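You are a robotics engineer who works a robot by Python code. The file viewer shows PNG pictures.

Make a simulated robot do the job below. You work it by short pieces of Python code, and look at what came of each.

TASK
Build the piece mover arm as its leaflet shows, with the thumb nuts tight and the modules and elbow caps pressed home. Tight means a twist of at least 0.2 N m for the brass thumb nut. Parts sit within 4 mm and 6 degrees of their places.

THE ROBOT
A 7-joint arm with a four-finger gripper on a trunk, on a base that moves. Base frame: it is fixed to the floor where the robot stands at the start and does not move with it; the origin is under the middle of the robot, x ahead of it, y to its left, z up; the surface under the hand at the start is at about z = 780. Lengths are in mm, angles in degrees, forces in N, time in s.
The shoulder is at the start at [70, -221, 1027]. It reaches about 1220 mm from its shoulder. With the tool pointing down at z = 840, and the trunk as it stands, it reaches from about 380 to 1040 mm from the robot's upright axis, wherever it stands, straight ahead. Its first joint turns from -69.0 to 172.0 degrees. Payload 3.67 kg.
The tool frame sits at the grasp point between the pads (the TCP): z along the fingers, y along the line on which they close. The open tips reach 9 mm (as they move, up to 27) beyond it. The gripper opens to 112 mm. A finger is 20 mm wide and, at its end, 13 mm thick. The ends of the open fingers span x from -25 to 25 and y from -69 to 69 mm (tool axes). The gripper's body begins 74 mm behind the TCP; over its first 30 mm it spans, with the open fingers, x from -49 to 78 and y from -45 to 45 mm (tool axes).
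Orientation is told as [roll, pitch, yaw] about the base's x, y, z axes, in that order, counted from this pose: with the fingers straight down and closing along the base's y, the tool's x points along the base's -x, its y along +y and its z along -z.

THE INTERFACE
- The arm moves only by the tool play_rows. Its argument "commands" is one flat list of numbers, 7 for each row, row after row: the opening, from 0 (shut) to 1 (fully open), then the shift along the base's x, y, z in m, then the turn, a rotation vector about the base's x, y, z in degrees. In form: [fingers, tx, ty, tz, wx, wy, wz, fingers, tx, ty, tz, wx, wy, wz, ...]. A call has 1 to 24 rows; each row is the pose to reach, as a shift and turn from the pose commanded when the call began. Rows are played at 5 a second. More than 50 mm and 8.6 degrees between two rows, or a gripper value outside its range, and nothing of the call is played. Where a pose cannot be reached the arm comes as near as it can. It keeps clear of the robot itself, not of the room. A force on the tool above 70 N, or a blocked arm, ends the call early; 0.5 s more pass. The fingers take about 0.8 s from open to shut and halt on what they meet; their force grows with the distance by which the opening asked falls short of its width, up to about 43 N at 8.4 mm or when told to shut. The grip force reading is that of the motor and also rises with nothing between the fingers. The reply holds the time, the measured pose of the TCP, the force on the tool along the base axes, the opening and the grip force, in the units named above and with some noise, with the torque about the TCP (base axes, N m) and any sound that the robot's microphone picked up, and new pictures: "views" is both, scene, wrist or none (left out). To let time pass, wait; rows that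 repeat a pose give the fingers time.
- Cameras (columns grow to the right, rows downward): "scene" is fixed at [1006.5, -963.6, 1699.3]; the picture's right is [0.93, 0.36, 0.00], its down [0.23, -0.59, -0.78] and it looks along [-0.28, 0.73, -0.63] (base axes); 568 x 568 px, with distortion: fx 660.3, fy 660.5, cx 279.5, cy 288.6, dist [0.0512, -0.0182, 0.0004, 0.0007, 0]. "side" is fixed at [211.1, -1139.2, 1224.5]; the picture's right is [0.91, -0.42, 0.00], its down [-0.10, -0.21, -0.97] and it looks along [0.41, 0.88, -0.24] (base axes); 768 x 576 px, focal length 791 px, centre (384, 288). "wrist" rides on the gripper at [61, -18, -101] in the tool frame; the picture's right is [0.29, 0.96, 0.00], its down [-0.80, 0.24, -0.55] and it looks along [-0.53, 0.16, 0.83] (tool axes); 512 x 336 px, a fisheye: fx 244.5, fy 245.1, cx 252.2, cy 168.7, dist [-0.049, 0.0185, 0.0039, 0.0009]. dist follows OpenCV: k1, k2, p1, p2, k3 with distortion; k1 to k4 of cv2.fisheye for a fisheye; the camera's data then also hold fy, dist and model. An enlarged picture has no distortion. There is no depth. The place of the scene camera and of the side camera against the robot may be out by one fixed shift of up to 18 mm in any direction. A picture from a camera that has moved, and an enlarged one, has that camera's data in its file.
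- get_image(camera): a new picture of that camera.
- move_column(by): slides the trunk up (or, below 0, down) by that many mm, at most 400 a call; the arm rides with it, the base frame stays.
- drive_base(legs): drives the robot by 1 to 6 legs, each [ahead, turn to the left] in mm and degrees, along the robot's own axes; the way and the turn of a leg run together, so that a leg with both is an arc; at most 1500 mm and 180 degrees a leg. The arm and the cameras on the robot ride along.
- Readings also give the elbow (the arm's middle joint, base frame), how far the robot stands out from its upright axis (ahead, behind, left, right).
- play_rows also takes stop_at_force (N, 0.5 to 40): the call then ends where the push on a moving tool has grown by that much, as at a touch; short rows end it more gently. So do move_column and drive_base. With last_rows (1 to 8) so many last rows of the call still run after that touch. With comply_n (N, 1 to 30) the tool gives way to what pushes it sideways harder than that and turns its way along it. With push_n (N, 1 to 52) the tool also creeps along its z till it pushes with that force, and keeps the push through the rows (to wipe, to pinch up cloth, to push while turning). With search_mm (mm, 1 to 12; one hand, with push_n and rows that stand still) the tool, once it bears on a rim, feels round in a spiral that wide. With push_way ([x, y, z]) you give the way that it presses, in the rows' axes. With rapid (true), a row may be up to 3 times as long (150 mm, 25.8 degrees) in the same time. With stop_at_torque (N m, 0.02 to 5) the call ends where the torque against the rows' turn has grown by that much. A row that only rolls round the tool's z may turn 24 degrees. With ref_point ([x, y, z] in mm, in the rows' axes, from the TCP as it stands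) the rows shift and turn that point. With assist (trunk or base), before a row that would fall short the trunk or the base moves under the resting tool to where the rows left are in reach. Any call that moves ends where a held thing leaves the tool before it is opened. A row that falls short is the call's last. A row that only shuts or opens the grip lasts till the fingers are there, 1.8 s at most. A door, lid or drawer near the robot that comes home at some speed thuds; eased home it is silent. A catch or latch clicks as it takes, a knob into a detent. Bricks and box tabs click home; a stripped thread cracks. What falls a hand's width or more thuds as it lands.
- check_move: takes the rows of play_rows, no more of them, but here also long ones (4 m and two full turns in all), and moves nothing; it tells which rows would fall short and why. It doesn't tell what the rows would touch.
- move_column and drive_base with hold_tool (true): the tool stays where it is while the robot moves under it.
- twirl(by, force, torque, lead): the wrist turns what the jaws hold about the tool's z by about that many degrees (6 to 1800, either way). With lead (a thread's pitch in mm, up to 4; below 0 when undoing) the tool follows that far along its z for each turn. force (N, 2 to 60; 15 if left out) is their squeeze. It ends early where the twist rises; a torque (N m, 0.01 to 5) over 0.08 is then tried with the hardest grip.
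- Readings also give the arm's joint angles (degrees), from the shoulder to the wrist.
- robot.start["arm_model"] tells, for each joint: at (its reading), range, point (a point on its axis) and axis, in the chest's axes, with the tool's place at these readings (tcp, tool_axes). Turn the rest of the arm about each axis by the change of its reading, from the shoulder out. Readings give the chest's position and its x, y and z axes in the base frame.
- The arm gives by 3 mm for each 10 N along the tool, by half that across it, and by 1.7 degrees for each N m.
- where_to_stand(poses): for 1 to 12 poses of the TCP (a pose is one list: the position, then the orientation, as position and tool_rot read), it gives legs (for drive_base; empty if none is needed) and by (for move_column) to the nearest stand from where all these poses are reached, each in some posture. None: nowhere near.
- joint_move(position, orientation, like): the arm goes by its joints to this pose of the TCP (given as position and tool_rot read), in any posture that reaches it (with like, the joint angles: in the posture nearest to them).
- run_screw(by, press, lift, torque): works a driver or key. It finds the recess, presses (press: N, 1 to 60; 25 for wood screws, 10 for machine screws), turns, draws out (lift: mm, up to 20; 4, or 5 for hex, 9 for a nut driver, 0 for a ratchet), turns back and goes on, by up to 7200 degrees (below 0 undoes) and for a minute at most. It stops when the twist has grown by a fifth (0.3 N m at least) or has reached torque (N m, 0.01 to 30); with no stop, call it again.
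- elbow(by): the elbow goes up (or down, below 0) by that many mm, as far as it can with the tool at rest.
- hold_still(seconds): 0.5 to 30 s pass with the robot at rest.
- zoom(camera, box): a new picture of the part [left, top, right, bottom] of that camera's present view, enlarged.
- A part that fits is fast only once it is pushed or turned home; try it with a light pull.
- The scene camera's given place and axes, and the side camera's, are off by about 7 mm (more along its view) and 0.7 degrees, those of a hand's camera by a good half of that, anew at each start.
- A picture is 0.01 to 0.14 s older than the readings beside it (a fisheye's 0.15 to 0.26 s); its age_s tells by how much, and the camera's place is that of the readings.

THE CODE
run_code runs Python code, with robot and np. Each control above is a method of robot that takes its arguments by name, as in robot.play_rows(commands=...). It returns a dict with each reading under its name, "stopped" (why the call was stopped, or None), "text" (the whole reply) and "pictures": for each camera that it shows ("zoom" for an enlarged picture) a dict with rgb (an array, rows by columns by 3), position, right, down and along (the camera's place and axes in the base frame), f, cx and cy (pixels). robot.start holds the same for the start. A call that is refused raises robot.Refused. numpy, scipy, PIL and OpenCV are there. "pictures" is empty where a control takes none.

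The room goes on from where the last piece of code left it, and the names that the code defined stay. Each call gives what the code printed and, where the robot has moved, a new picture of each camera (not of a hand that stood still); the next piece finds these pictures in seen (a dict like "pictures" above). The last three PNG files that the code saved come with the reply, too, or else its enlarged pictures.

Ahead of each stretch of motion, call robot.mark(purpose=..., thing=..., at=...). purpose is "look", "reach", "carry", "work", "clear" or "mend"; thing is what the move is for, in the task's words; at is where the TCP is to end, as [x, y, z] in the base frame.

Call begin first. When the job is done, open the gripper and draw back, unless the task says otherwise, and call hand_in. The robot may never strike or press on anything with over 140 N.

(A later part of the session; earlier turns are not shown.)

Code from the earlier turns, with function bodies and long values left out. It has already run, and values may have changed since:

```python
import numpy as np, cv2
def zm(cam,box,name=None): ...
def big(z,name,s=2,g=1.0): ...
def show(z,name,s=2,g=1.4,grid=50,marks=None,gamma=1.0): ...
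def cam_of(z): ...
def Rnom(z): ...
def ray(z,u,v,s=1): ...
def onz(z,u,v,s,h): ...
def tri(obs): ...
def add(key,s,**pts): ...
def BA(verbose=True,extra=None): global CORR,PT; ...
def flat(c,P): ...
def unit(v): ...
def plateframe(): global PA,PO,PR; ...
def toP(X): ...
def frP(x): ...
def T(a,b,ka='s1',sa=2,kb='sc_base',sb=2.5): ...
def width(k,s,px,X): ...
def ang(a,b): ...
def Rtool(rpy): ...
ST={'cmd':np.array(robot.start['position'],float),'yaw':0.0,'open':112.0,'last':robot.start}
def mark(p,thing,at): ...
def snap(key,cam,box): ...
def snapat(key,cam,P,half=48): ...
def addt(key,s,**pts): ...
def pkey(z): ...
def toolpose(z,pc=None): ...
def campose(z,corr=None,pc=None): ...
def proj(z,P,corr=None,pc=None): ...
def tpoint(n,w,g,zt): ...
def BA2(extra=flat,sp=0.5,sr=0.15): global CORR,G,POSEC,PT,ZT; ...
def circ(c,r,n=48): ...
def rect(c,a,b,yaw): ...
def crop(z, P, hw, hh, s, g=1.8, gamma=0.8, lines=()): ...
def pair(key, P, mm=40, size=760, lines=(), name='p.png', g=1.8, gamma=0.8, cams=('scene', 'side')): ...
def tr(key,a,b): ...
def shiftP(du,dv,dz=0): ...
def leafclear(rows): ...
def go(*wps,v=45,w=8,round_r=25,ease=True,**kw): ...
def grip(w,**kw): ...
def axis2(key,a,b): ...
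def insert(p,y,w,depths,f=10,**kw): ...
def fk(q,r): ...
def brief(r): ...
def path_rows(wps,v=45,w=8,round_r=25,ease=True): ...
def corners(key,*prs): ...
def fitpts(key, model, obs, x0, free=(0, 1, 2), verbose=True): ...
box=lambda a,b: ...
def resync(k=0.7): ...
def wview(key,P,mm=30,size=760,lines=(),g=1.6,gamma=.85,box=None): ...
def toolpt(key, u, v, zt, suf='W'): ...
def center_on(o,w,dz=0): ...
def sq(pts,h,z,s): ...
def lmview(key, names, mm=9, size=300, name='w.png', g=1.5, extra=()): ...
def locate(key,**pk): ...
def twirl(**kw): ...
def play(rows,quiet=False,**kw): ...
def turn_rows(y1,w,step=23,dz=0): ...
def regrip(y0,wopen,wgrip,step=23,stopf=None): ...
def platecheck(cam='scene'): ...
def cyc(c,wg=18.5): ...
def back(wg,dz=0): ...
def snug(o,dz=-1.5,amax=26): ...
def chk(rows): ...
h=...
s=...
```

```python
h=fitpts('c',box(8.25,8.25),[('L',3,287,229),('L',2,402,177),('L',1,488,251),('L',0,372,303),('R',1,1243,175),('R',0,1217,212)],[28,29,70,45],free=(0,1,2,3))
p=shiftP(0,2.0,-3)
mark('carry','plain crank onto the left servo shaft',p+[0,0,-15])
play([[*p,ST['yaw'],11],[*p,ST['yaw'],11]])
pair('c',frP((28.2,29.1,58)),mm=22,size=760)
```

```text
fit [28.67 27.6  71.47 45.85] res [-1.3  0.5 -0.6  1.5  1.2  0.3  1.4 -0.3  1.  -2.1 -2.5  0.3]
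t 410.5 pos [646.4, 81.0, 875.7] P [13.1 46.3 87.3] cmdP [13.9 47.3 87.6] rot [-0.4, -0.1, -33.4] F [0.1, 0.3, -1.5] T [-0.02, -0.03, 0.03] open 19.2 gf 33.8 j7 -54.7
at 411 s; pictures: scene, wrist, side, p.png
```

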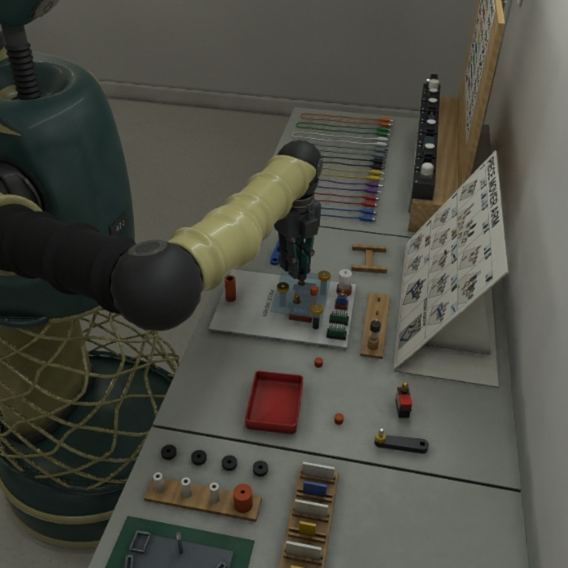

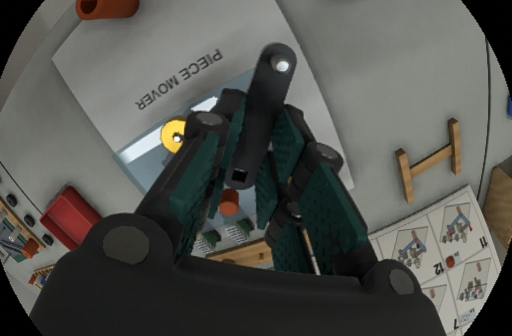

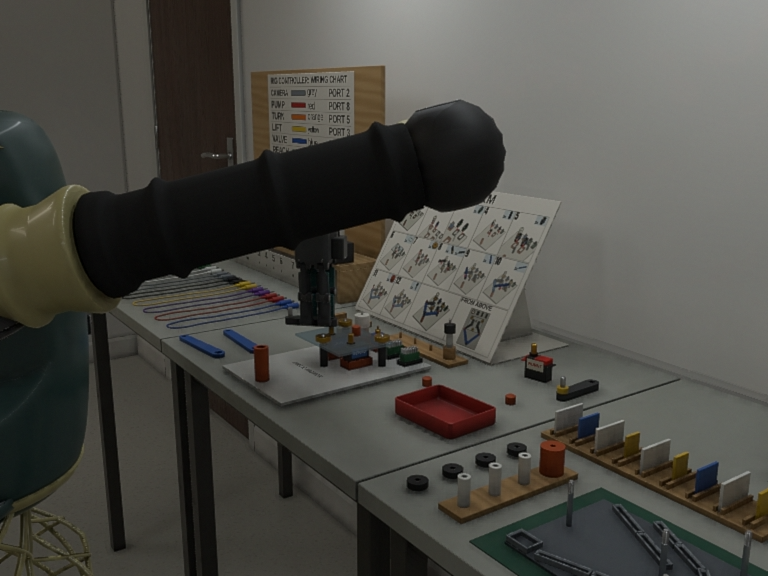

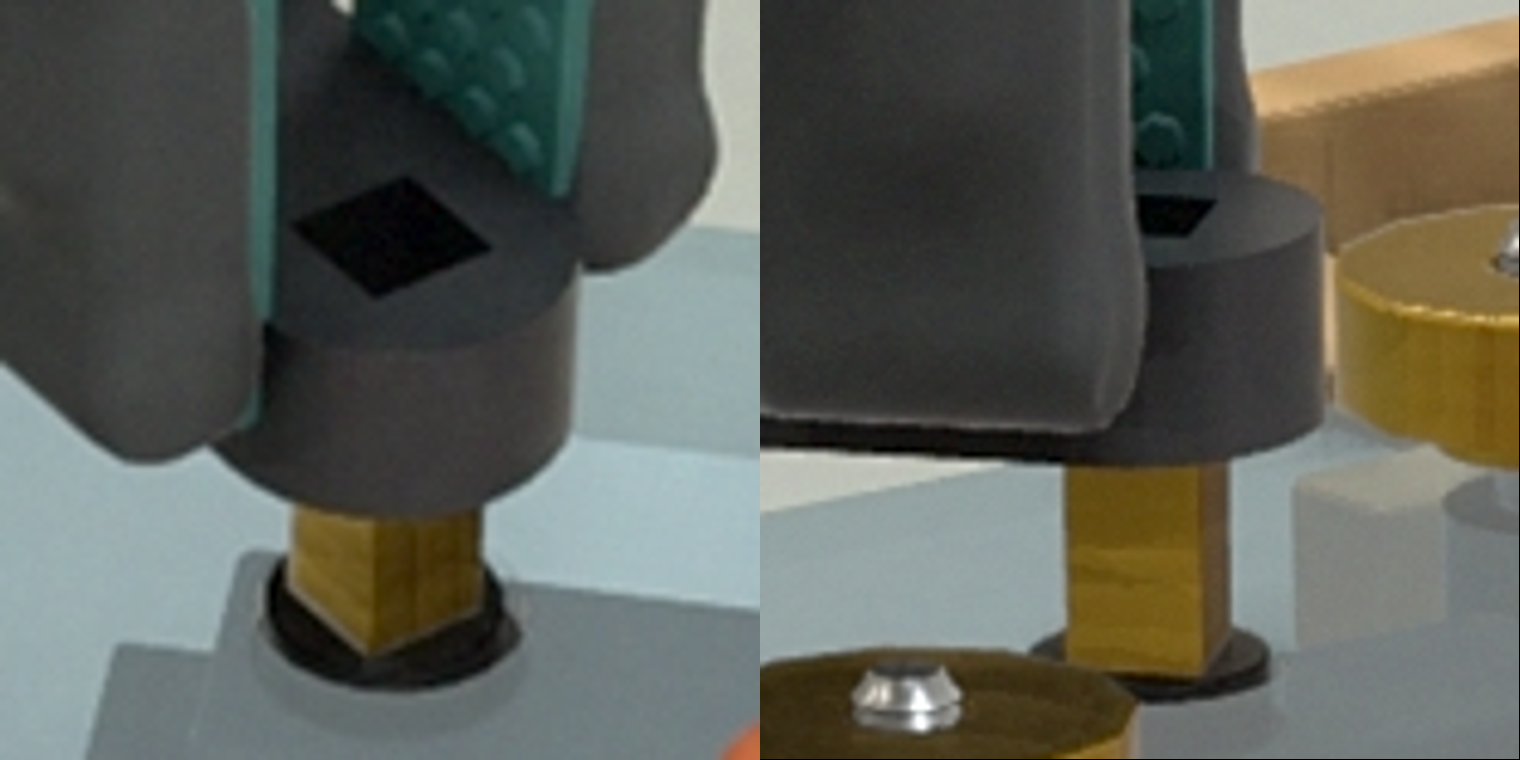

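```python
h=fitpts('c',box(8.25,8.25),[('L',3,293,226),('L',2,408,175),('L',1,493,247),('L',0,378,299),('R',1,1217,198),('R',0,1191,236)],[28,29,70,45],free=(0,1,2,3))
s=fitpts('c',box(8,8),[('L',3,288,591),('L',0,370,658),('L',1,479,610),('R',3,1067,669),('R',0,1201,675),('R',1,1229,638)],[28,29,42,45],free=(0,1,2,3))
print(h-s)
```

```text
fit [28.39 29.9  67.77 45.93] res [-1.5 -0.5 -1.3 -0.6  1.4  0.1  1.  -0.5  2.2 -0.2 -1.1  1.4]
fit [28.66 29.56 41.58 46.1 ] res [-2.1 -2.7  0.   1.4  1.4 -1.  -1.4  2.   1.6  1.8  1.4 -2. ]
[-0.26522848  0.34294927 26.18498928 -0.16861197]
at 411 s; pictures: none, as the robot has not moved
```

```python
p=shiftP(0.15,-0.15,0)
r=insert(p,ST['yaw'],11,[2,5,9,13,15,16.5,18],f=8)
print(r['stopped'])
pair('c',frP((28.2,29.1,52)),mm=26,size=760)
```

```text
t 412.1 pos [645.7, 82.2, 862.7] P [12.6 47.6 74.3] cmdP [14.1 47.1 69.6] rot [-0.4, -0.2, -33.6] F [-0.9, 0.0, 5.1] T [-0.04, -0.09, 0.0] open 19.2 gf 34.3 j7 -54.3
None
at 412 s; pictures: scene, wrist, side, p.png
```

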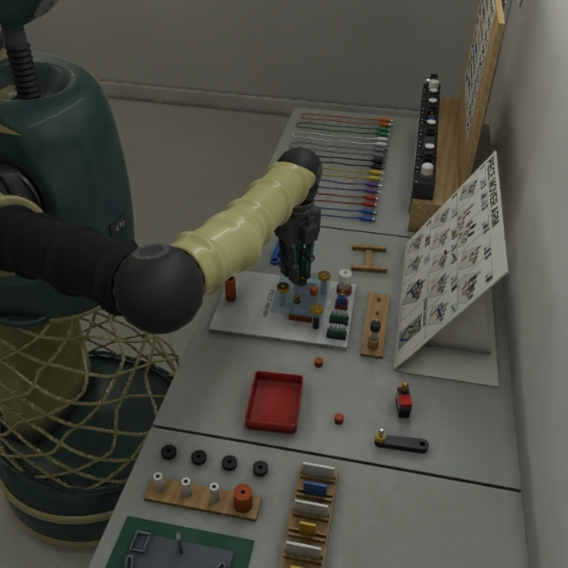

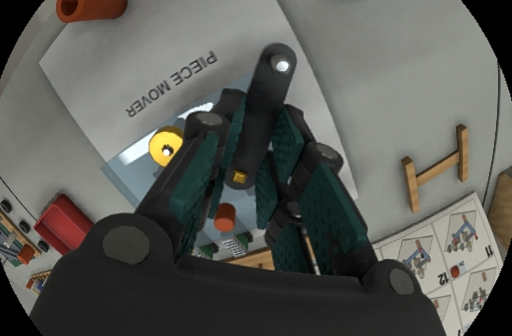

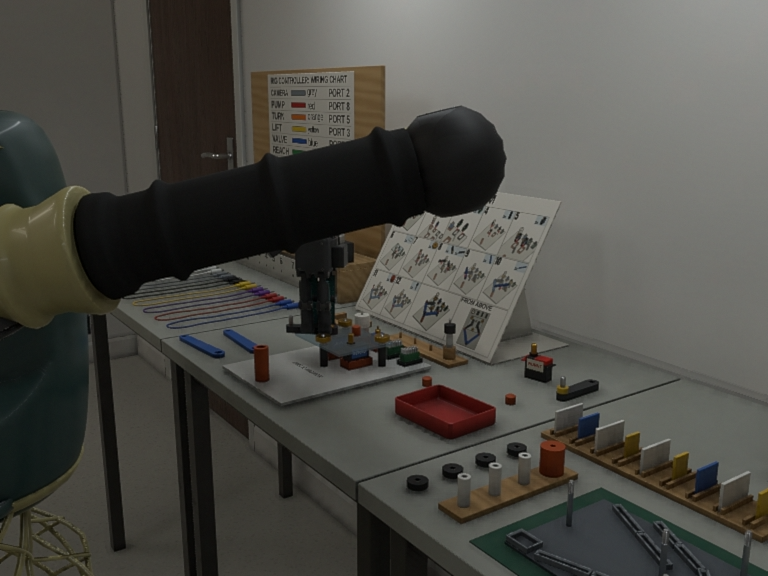

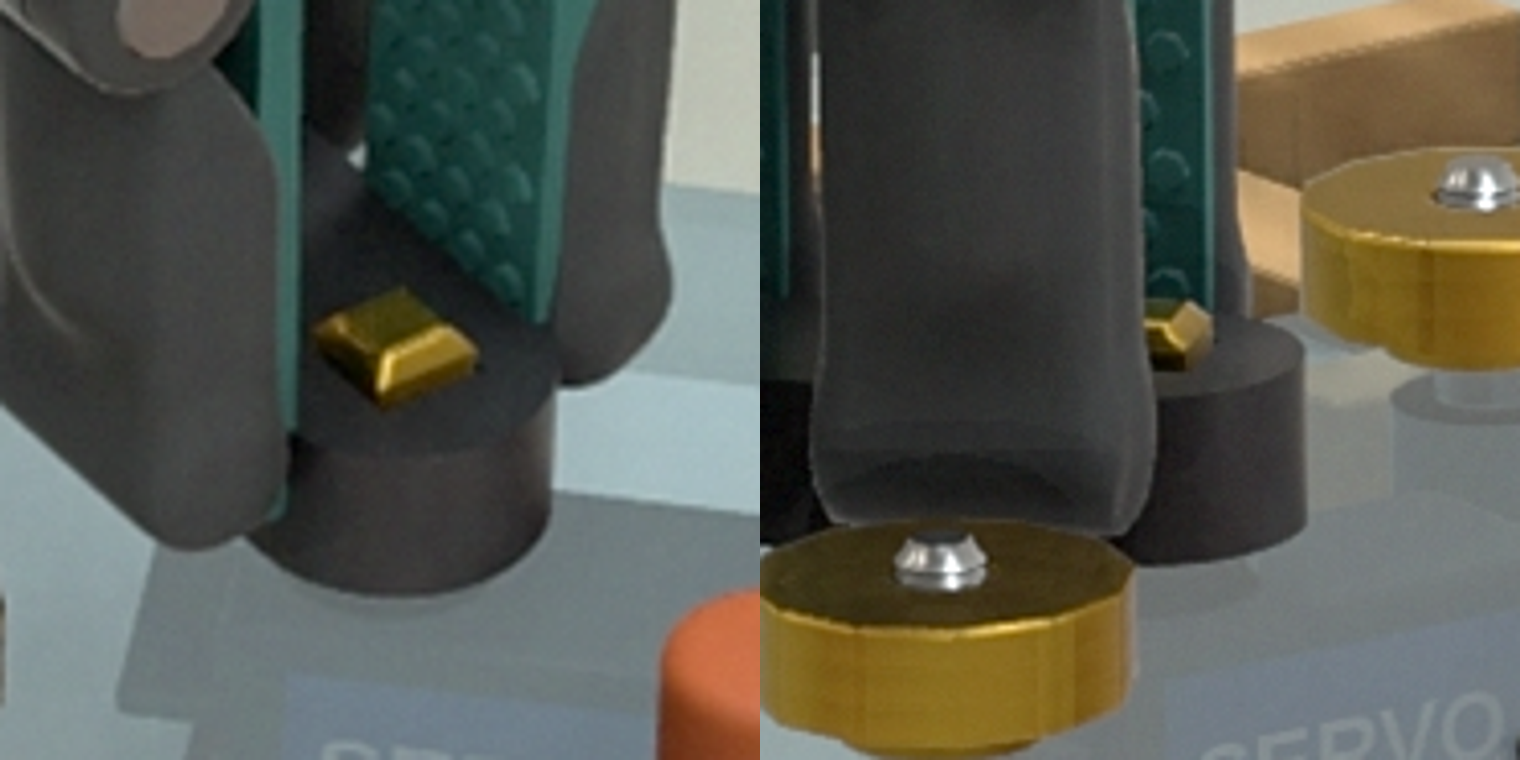

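```python
ST['cmd']=ST['cmd'].copy()
p=ST['cmd']+[0,0,2.0]
mark('clear','plain crank',[p[0],p[1],905])
play([[*p,ST['yaw'],26]])
d=unit((PT['ckYp']-PT['ckYh'])[:2]) if len(PT['ckYp'])==3 else unit(PT['ckYp']-PT['ckYh'][:2])
gY=np.r_[PT['ckYh'][:2]+33*d+[0.8,2.0],809.5]; yY=np.degrees(np.arctan2(d[1],d[0]))%360-180
print(gY,yY)
y0=ST['yaw']
mark('reach','yellow-collared crank',gY+[0,0,40])
r=go([p[0],p[1],897,y0,26],[p[0]+15,p[1]-15,925,y0,30],[gY[0],gY[1],915,yY,42],[gY[0],gY[1],850,yY,42])
pair('sr',frP((27.5,-30.9,49)),mm=16,size=760,name='p2.png')
pair('y',np.r_[gY[:2],800],mm=60,size=760)
```

```text
t 413.0 pos [645.7, 82.6, 862.4] P [12.7 48.  74. ] cmdP [14.1 47.1 71.6] rot [-0.3, -0.1, -33.1] F [-0.3, -0.5, 0.1] T [0.02, -0.01, 0.02] open 26.0 gf 0.0 j7 -54.8
[ 953.70488377 -220.34997587  809.5       ] 13.683537250203756
t 416.4 pos [952.7, -219.9, 851.8] P [ 254.  -309.1   63.4] cmdP [ 254.9 -309.7   61.6] rot [0.0, 0.2, 14.4] F [1.1, 0.6, -0.4] T [-0.02, -0.02, 0.0] open 41.4 gf 0.1 j7 -151.8
at 416 s; pictures: scene, wrist, side, p2.png, p.png
```

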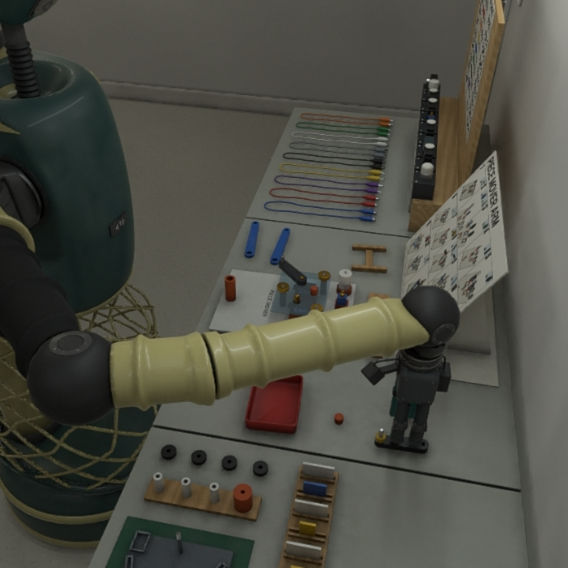

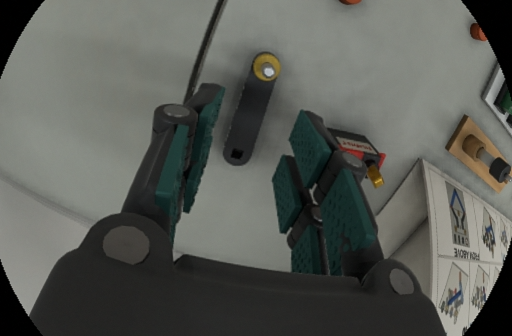

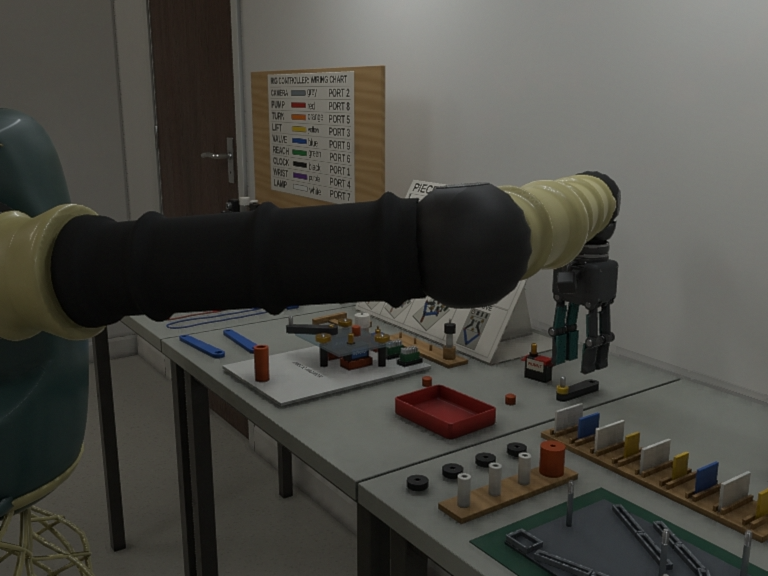

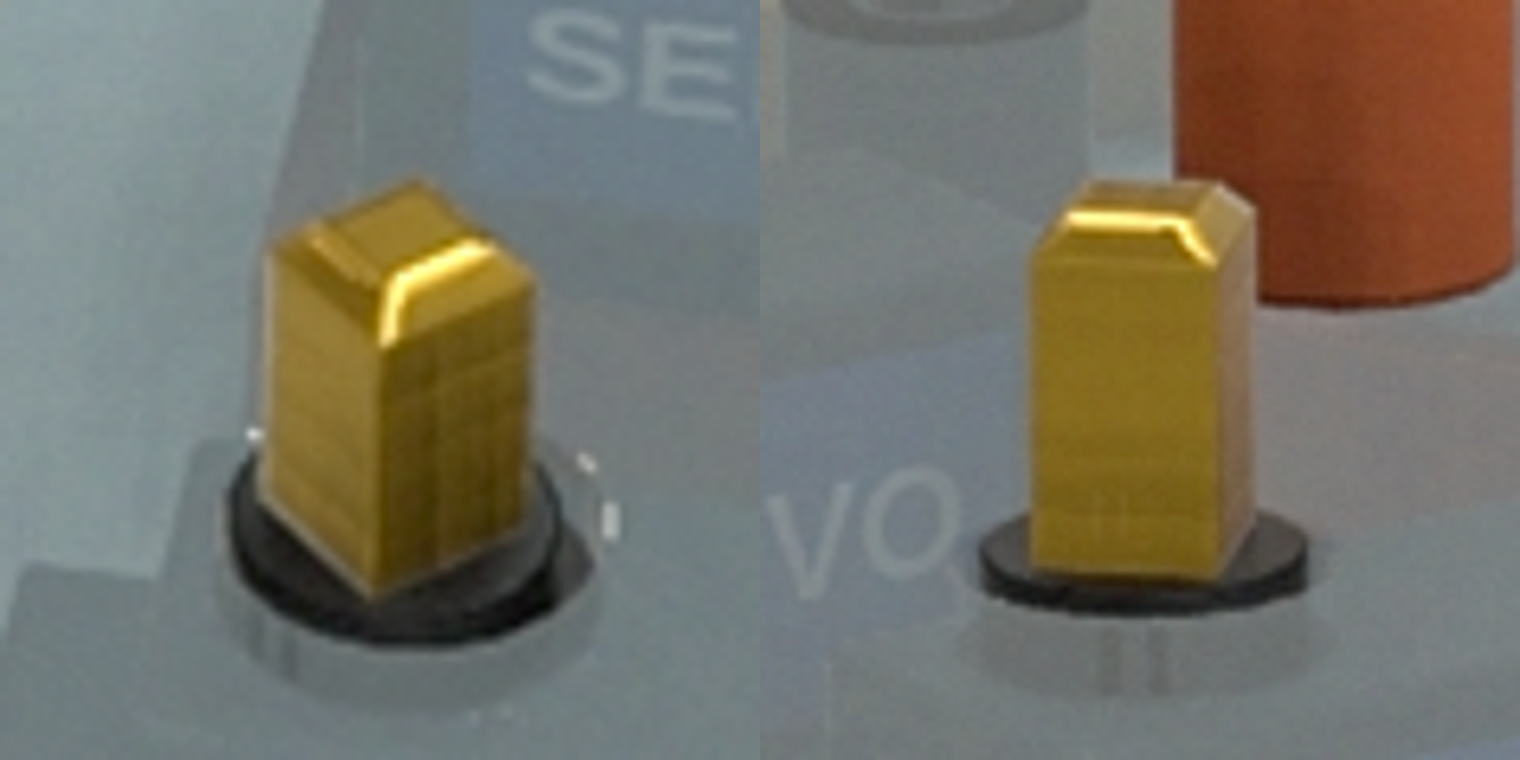

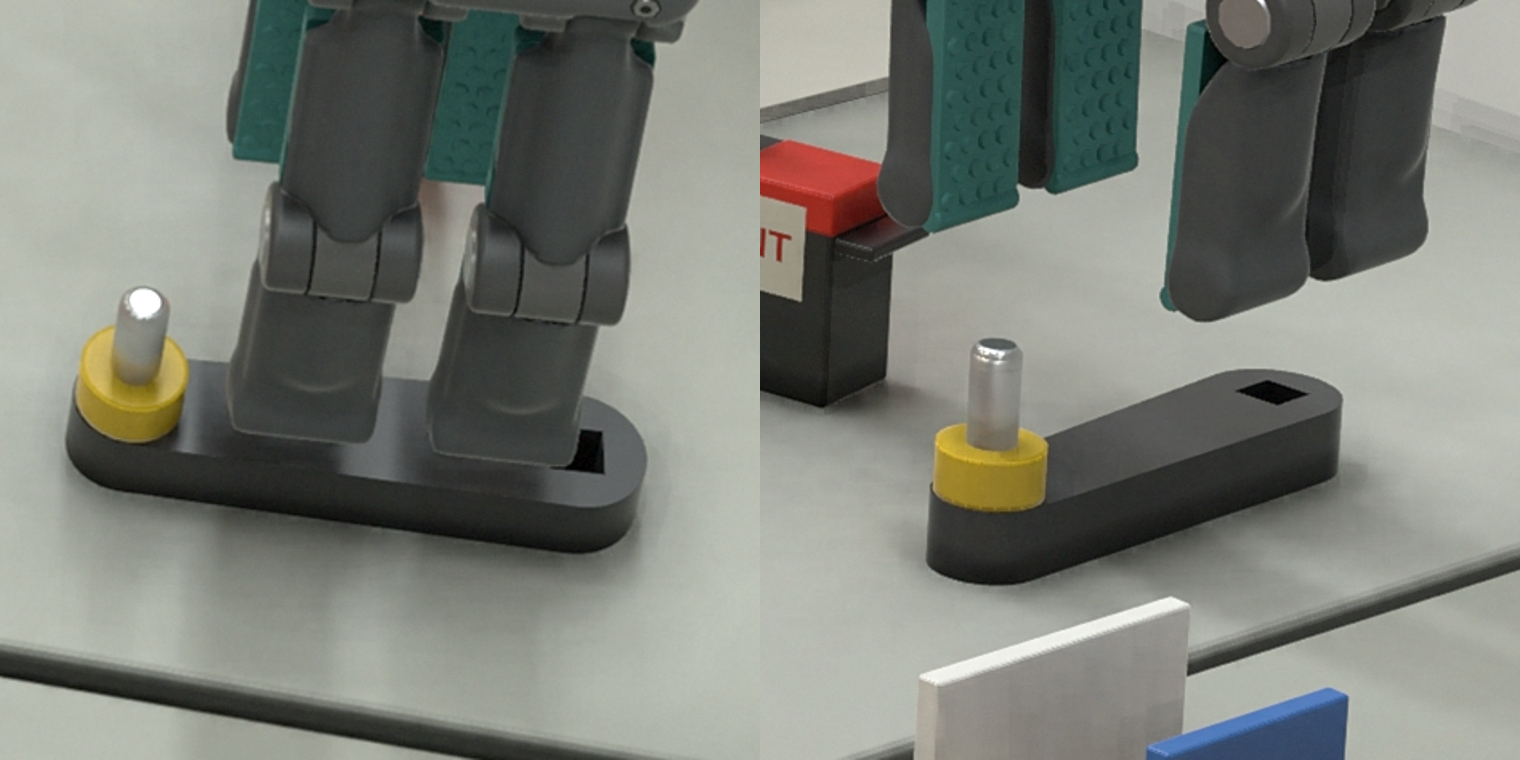

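```python
sR=fitpts('sr',box(8,8),[('L',3,259,496),('L',0,373,599),('L',1,526,527),('R',3,1032,571),('R',0,1219,580),('R',1,1256,520)],[28,-30,42,45],free=(0,1,2,3))
wview('y',np.r_[gY[:2],795],mm=60,size=900,box=[190,35,320,185]).save('w.png')
```

```text
fit [ 28.01 -30.43  41.66  45.49] res [-0.8  1.5 -0.1  1.7  2.6  2.1 -1.6 -1.9 -0.4 -2.1 -1.8 -0.1]
at 416 s; pictures: w.png
```

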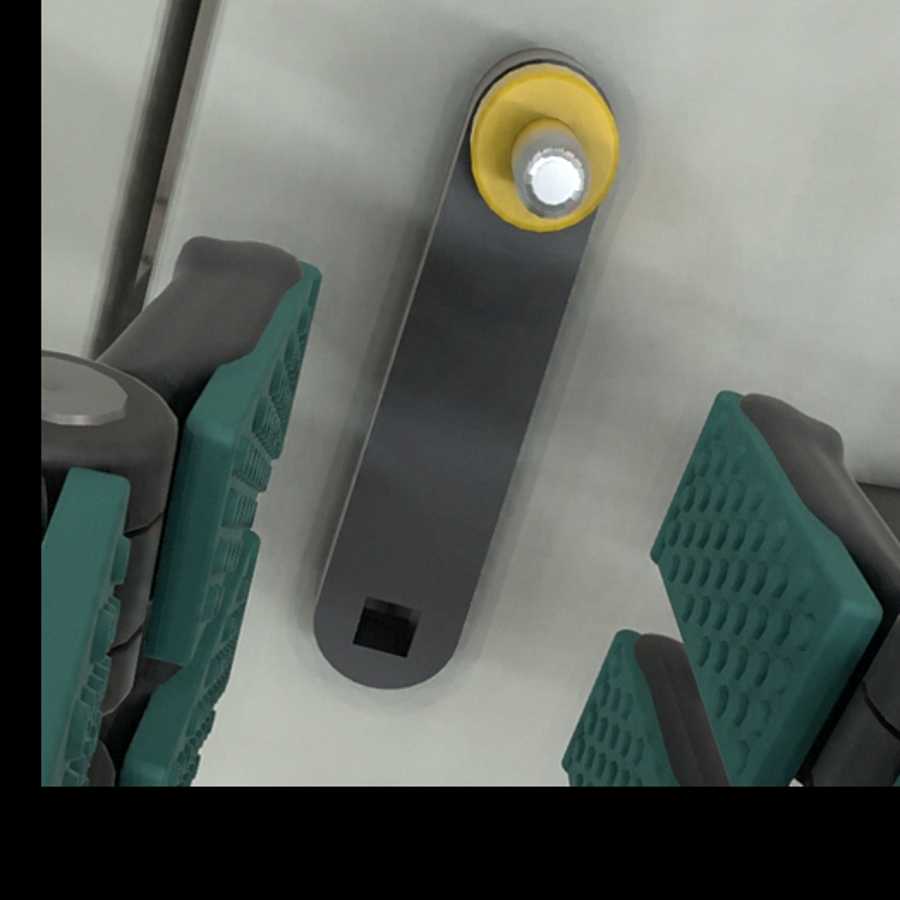

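```python
for zt in (58.5,60.5):
    a=toolpt('y',386,628,zt); b=toolpt('y',555,180,zt-23.7); print(a.round(1),b.round(1),np.linalg.norm((a-b)[:2]).round(1),np.degrees(np.arctan2(*(b-a)[1::-1])).round(1))
```

```text
[-31.   -1.9  58.5] [38.5 -1.1 34.8] 69.5 0.7
[-32.1  -1.7  60.5] [38.2 -0.8 36.8] 70.3 0.7
at 416 s; pictures: none, as the robot has not moved
```

```python
yv=np.array([-np.sin(np.radians(yY)),np.cos(np.radians(yY)),0])
g=np.r_[ST['cmd'][:2],809.0]-1.2*yv
mark('reach','yellow-collared crank',g)
r=go([g[0],g[1],830,yY-.3,36],[*g,yY-.3,33],v=30)
pair('y',np.r_[gY[:2],795],mm=50,size=760)
```

```text
t 417.7 pos [954.4, -222.8, 809.7] P [ 255.1 -312.3   21.3] cmdP [ 254.9 -310.9   20.6] rot [0.1, -0.1, 13.9] F [-0.1, 0.1, -0.1] T [0.04, -0.01, 0.0] open 33.5 gf 0.0 j7 -151.4
at 418 s; pictures: scene, wrist, side, p.png
```

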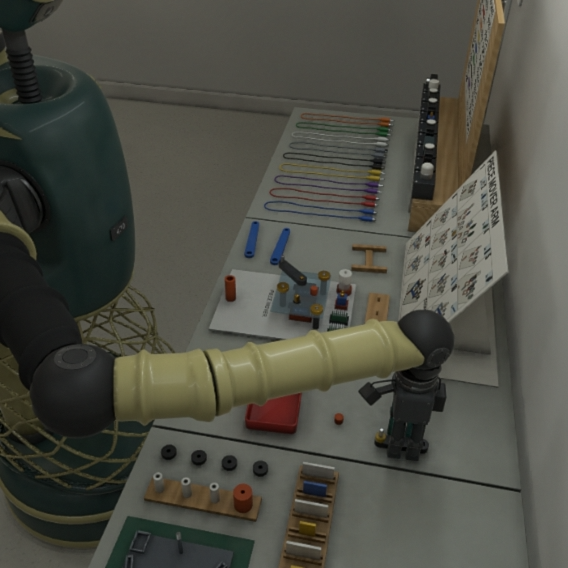

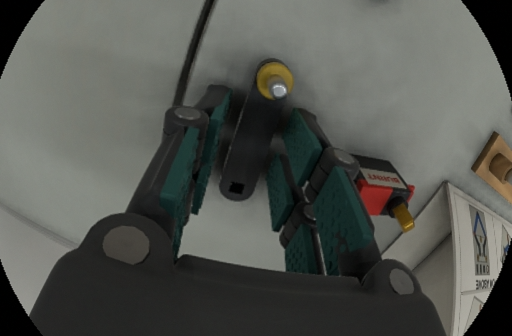

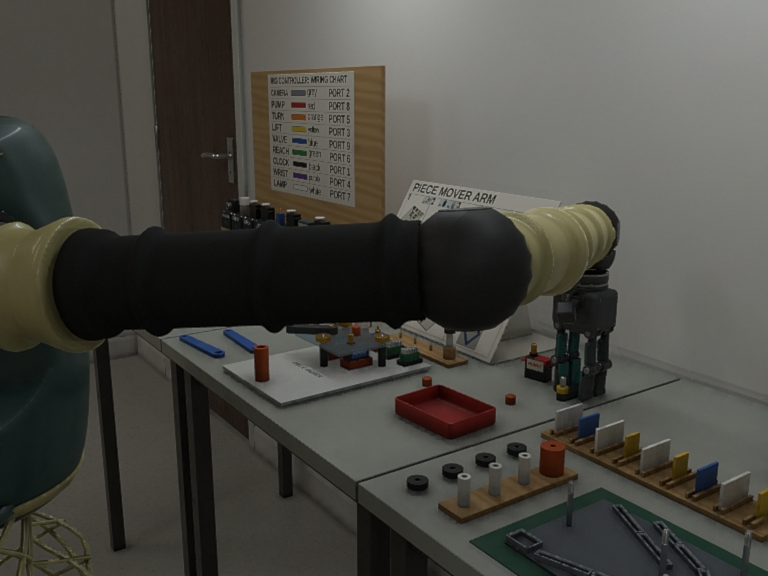

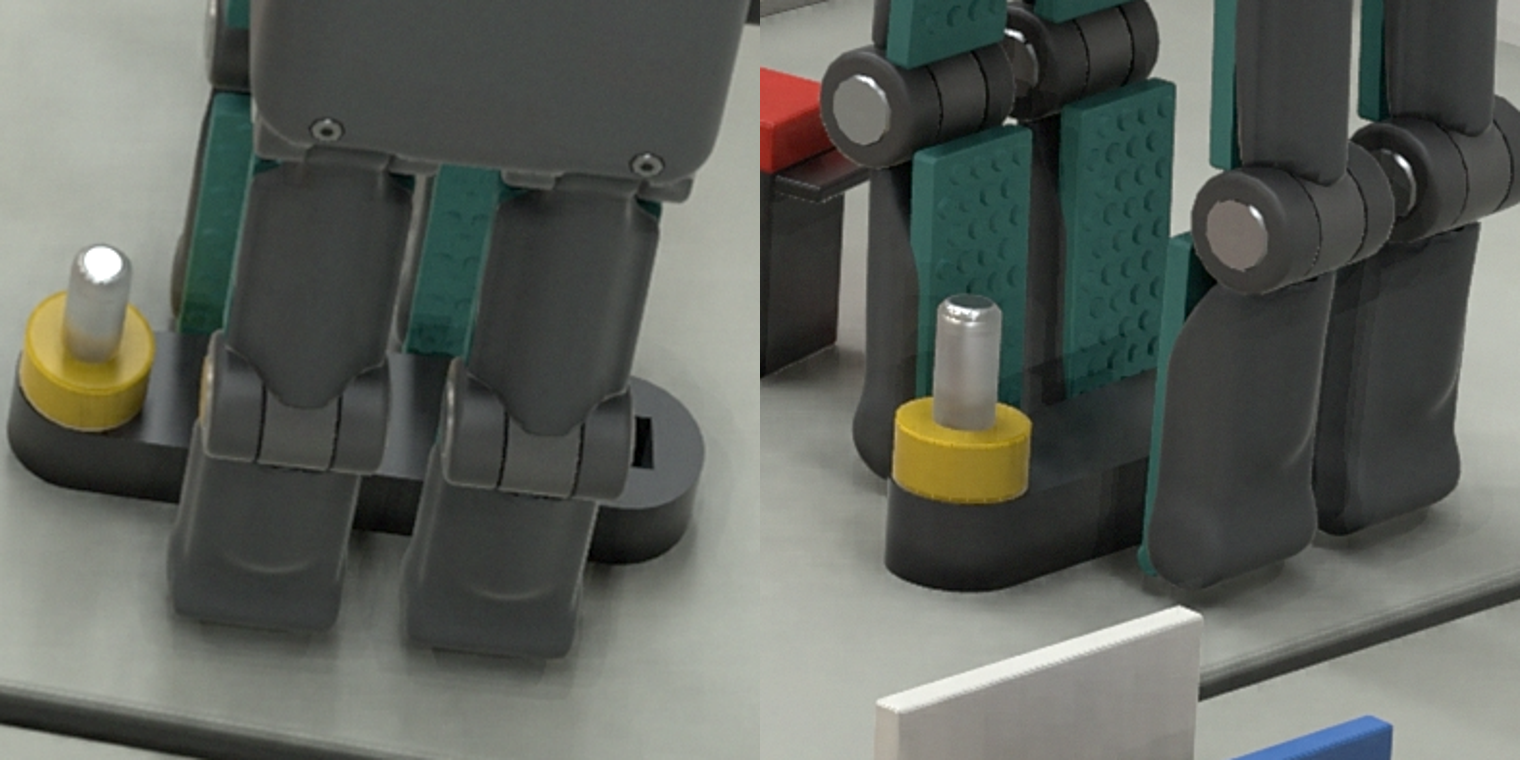

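```python
r=grip(10)
wview('y',np.r_[gY[:2],795],mm=60,size=900,box=[190,50,320,215]).save('w.png')
```

```text
t 418.5 pos [953.6, -222.5, 809.6] P [ 254.4 -311.8   21.2] cmdP [ 254.9 -310.9   20.6] rot [0.1, -0.1, 13.9] F [-0.6, 0.8, 1.0] T [0.0, -0.01, 0.03] open 18.0 gf 35.9 j7 -151.4
    ['mean force: [0.08, 0.01, -0.21]']
at 419 s; pictures: scene, wrist, side, w.png
```

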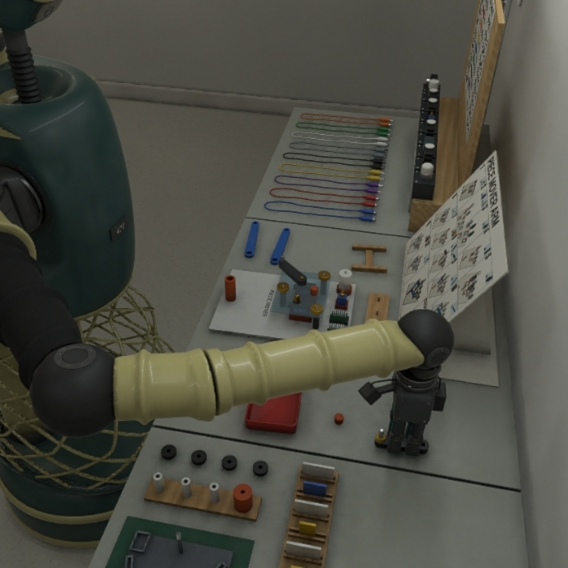

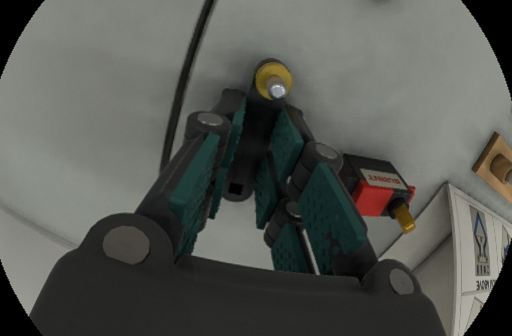

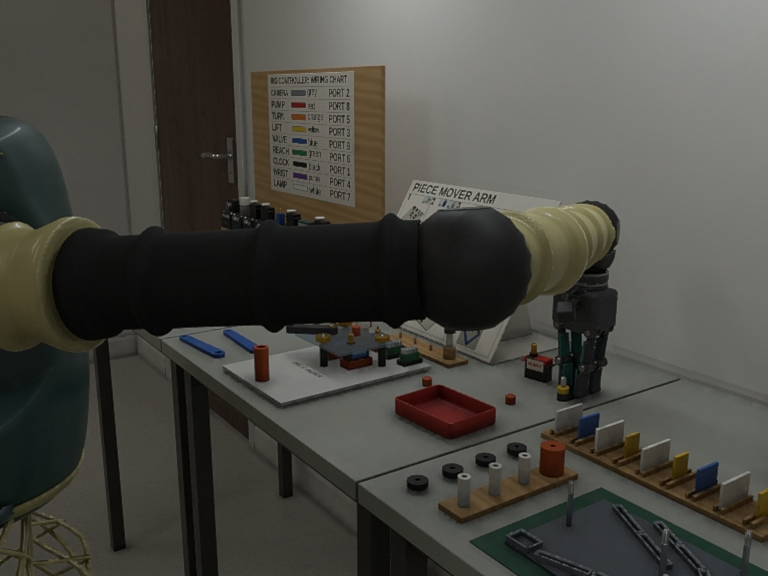

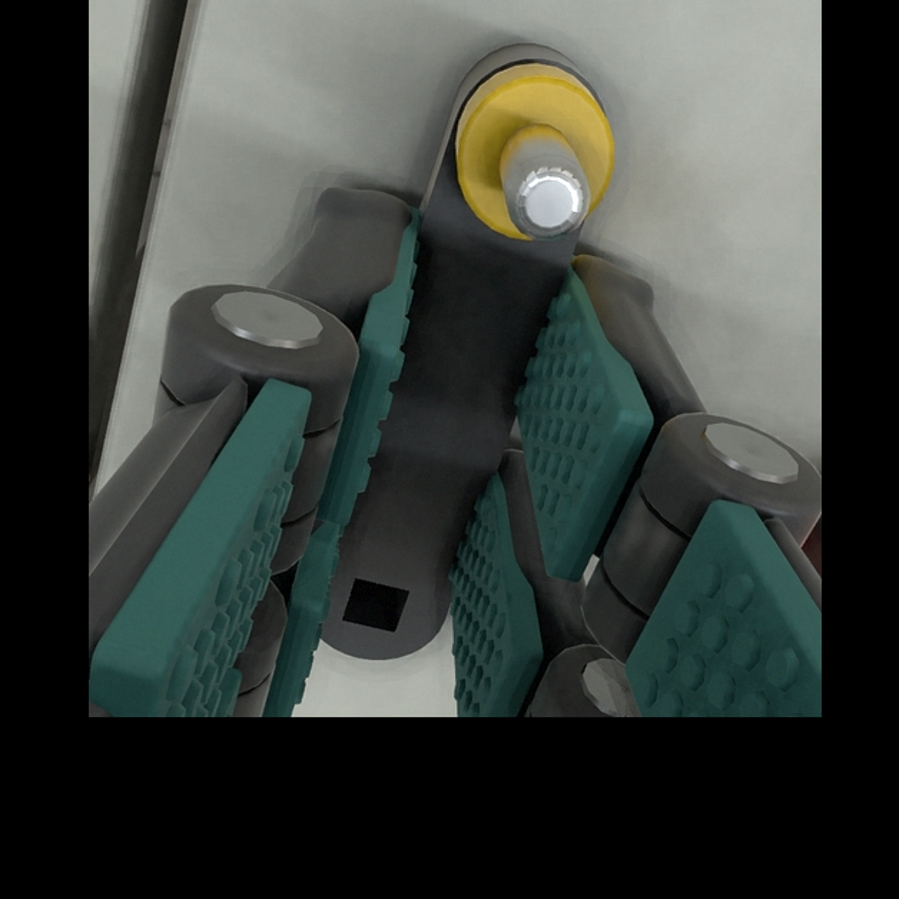

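```python
for zt in (17.5,18.5,19.5):
    a=toolpt('y',376,605,zt); b=toolpt('y',551,201,zt-23.7); print(a.round(1),b.round(1),np.linalg.norm((a-b)[:2]).round(1),np.degrees(np.arctan2(*(b-a)[1::-1])).round(1))
hY=toolpt('y',376,605,18.5)
yT=PA+sR[3]+180-180-0.3   # crank points to plate -134.5 deg
print(PA,yT)
Rt=Rtool([0,0,yT]); tgt=frP([sR[0]+0.6,sR[1]+1.6,0])-Rt@np.r_[hY[:2],0]; tgt[2]=PO[2]+90.0
print(tgt,toP(tgt))
p=ST['cmd'].copy(); y0=ST['yaw']
wps=[[p[0],p[1],870,y0,10],[p[0]-30,p[1]+15,915,y0+4,10],[tgt[0],tgt[1],915,yT,10],[*tgt,yT,10]]
rows=path_rows(wps,ease=2); print(len(rows)); print(chk(rows))
```

```text
[-31.1  -0.4  17.5] [38.8 -0.2 -6.2] 69.9 0.2
[-31.8  -0.3  18.5] [38.6 -0.  -5.2] 70.4 0.2
[-32.6  -0.2  19.5] [38.3  0.2 -4.2] 71.0 0.3
11.376421537160509 56.56724110995516
[658.67167469 -16.0000607  878.40697925] [  5.95272319 -51.20437772  90.        ]
15
every row is in reach
None
at 419 s; pictures: scene, wrist, side
```

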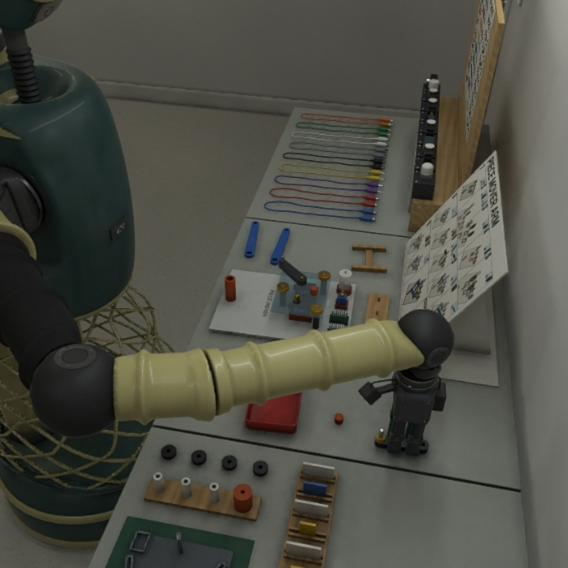

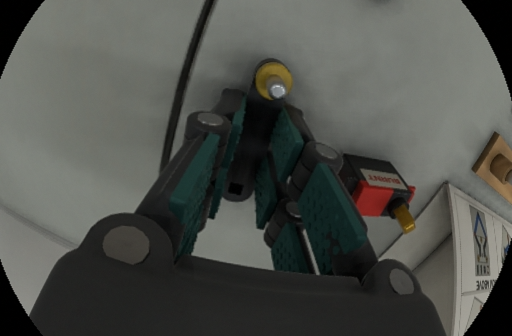

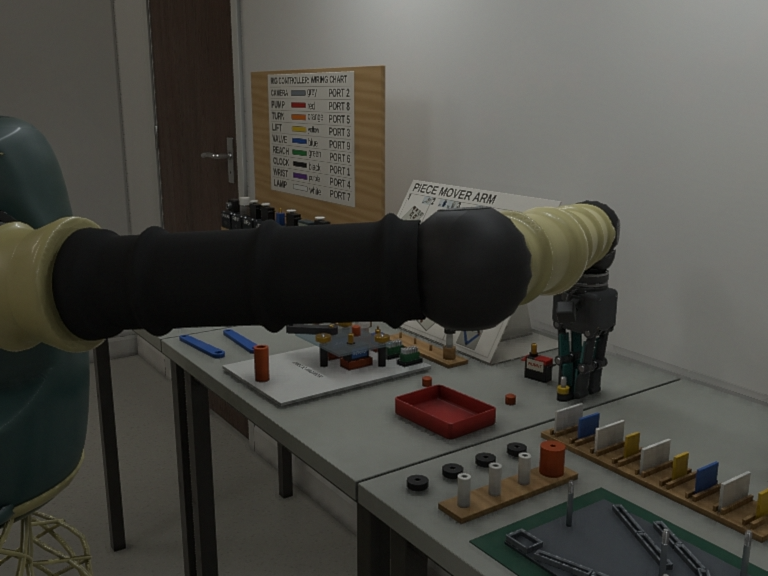

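```python
mark('carry','yellow-collared crank onto the right servo shaft',tgt-[0,0,16])
tgt[2]=PO[2]+89.0
r=go([p[0],p[1],870,y0,10],[p[0]-30,p[1]+15,915,y0+4,10],[tgt[0],tgt[1],915,yT,10],[*tgt,yT,10])
pair('c',frP((28,-30.4,58)),mm=24,size=760)
pinP=frP((28-49.5,-30.4-49.5,85))
pair('cp',pinP,mm=20,size=600,name='p2.png')
```

```text
t 421.9 pos [656.7, -15.5, 878.4] P [  4.1 -50.3  90. ] cmdP [  6.  -51.2  89. ] rot [0.1, 0.2, 56.9] F [0.6, -0.5, 0.0] T [0.02, 0.03, 0.01] open 18.0 gf 36.5 j7 -151.2
at 422 s; pictures: scene, wrist, side, p.png, p2.png
```

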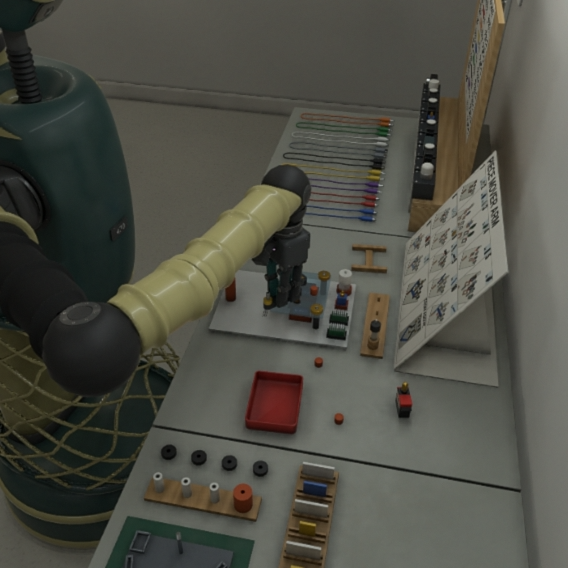

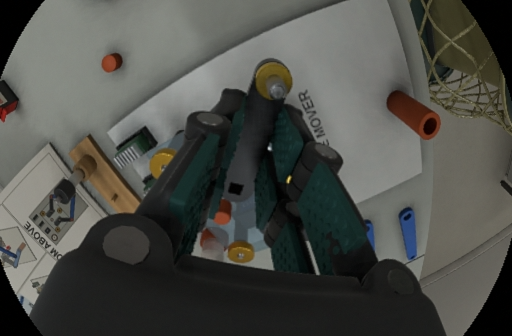

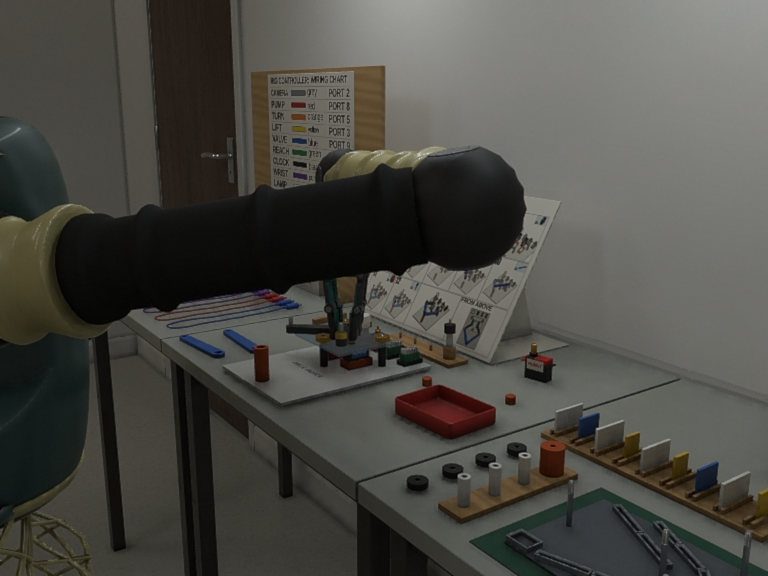

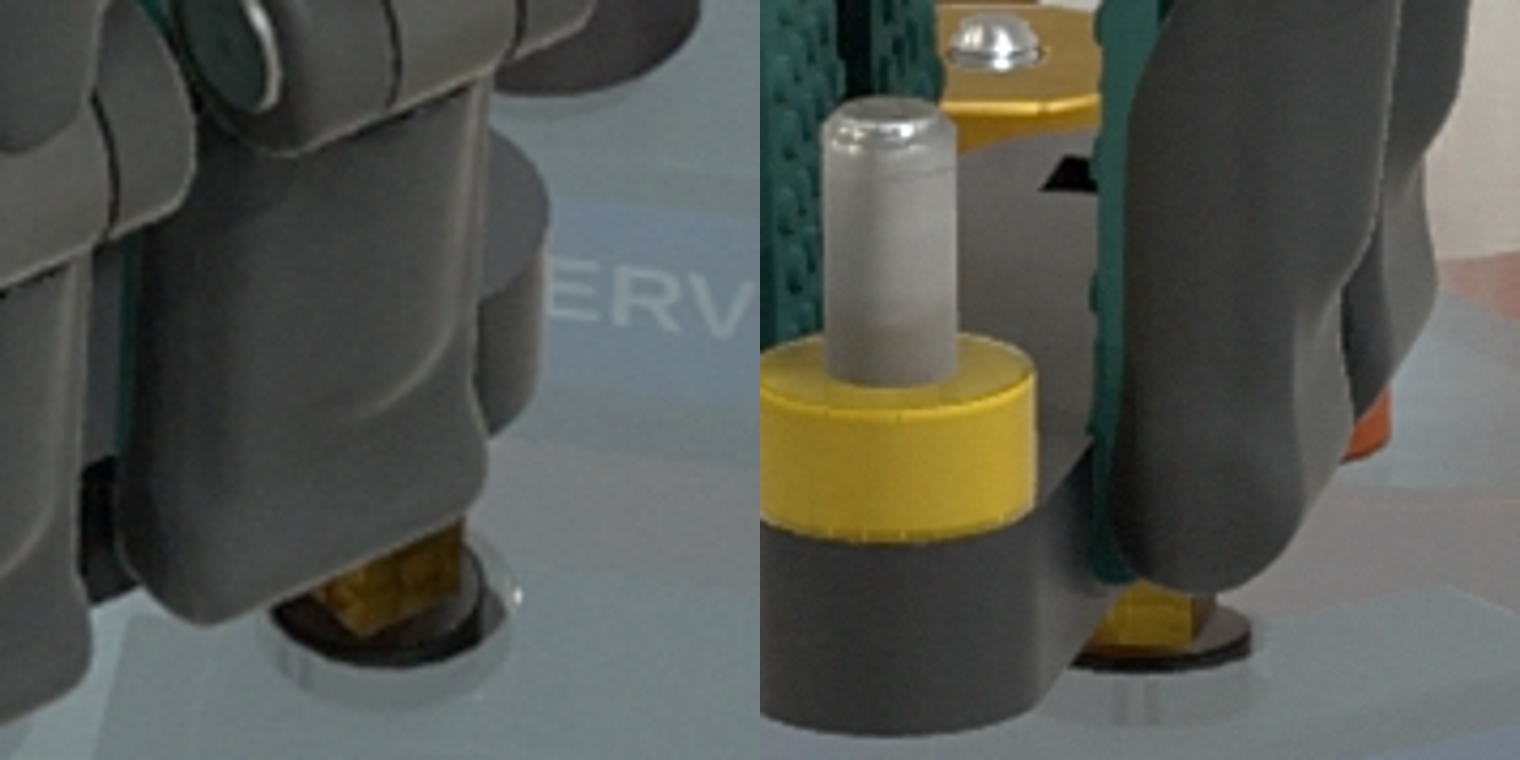

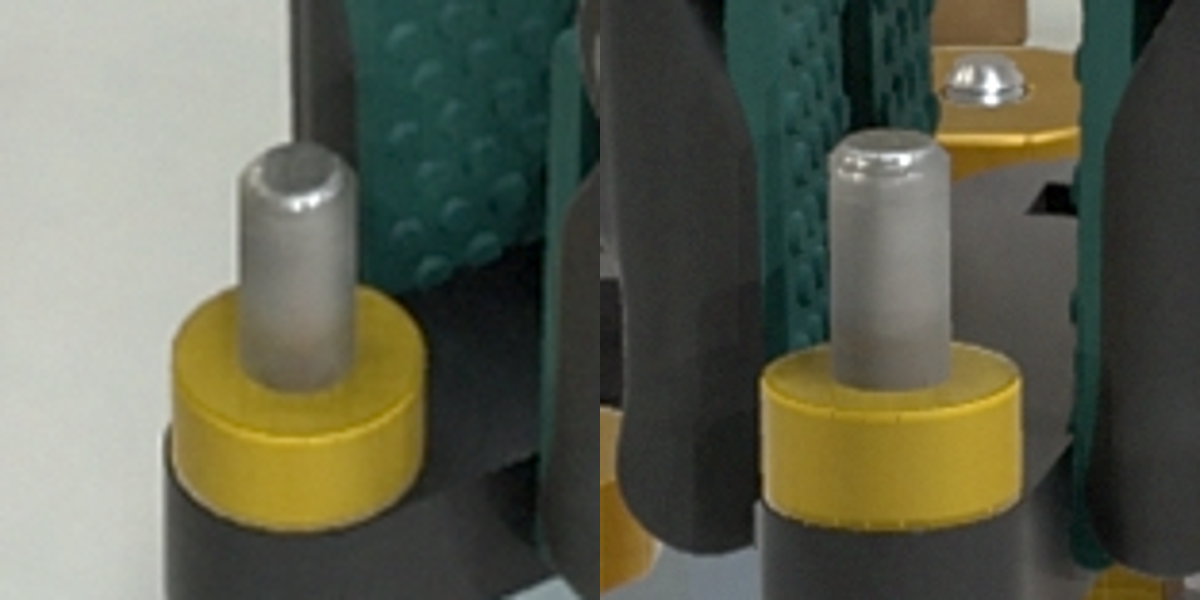

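```python
X,e=tr('cp',(298,166),(890,139)); print(toP(X).round(2),e)
# hub edge pseudo point: toward plate direction 9.6 deg => in part frame (45 deg) -35.4
m=box(8.25,8.25)+[(-70,0,23.7),(10.85*np.cos(np.radians(-35.4)),10.85*np.sin(np.radians(-35.4)),0),(10.85*np.cos(np.radians(-35.4)),10.85*np.sin(np.radians(-35.4)),-11)]
h=fitpts('c',m,[('R',3,1038,191),('R',2,1063,157),('cpL',4,298,166),('cpR',4,890,139),('L',(5,6),549,215)],[28,-30,70,45],free=(0,1,2,3))
s=fitpts('c',box(8,8),[('L',0,360,637),('L',1,461,587),('R',0,1193,647),('R',1,1217,608)],[28,-30,41.66,45.5],free=(0,1,2))
print(h-s)
```

```text
[-21.75 -79.28  96.01] 0.12
fit [ 27.23 -29.03  71.52  45.51] res [-0.7 -5.9 -0.3 -8.9  0.1  7.  -3.9 10.   2.2]
fit [ 27.96 -30.55  41.83  45.5 ] res [-0.3 -0.4  1.   2.4 -0.5 -1.1 -0.9 -0.5]
[-0.72501516  1.51862723 29.69167203  0.00760225]
at 422 s; pictures: none, as the robot has not moved
```

```python
p=shiftP(0.7,-1.3,-3)
play([[*p,ST['yaw'],10],[*p,ST['yaw'],10]])
pair('c',frP((28,-30.4,58)),mm=24,size=760)
pair('cp',pinP,mm=20,size=600,name='p2.png')
```

```text
t 422.5 pos [657.6, -17.0, 875.5] P [  4.7 -52.   87.1] cmdP [  6.7 -52.5  86. ] rot [0.1, 0.2, 57.0] F [-0.1, 0.0, 0.6] T [0.0, 0.0, -0.02] open 18.0 gf 36.3 j7 -151.4
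at 423 s; pictures: scene, wrist, side, p.png, p2.png
```

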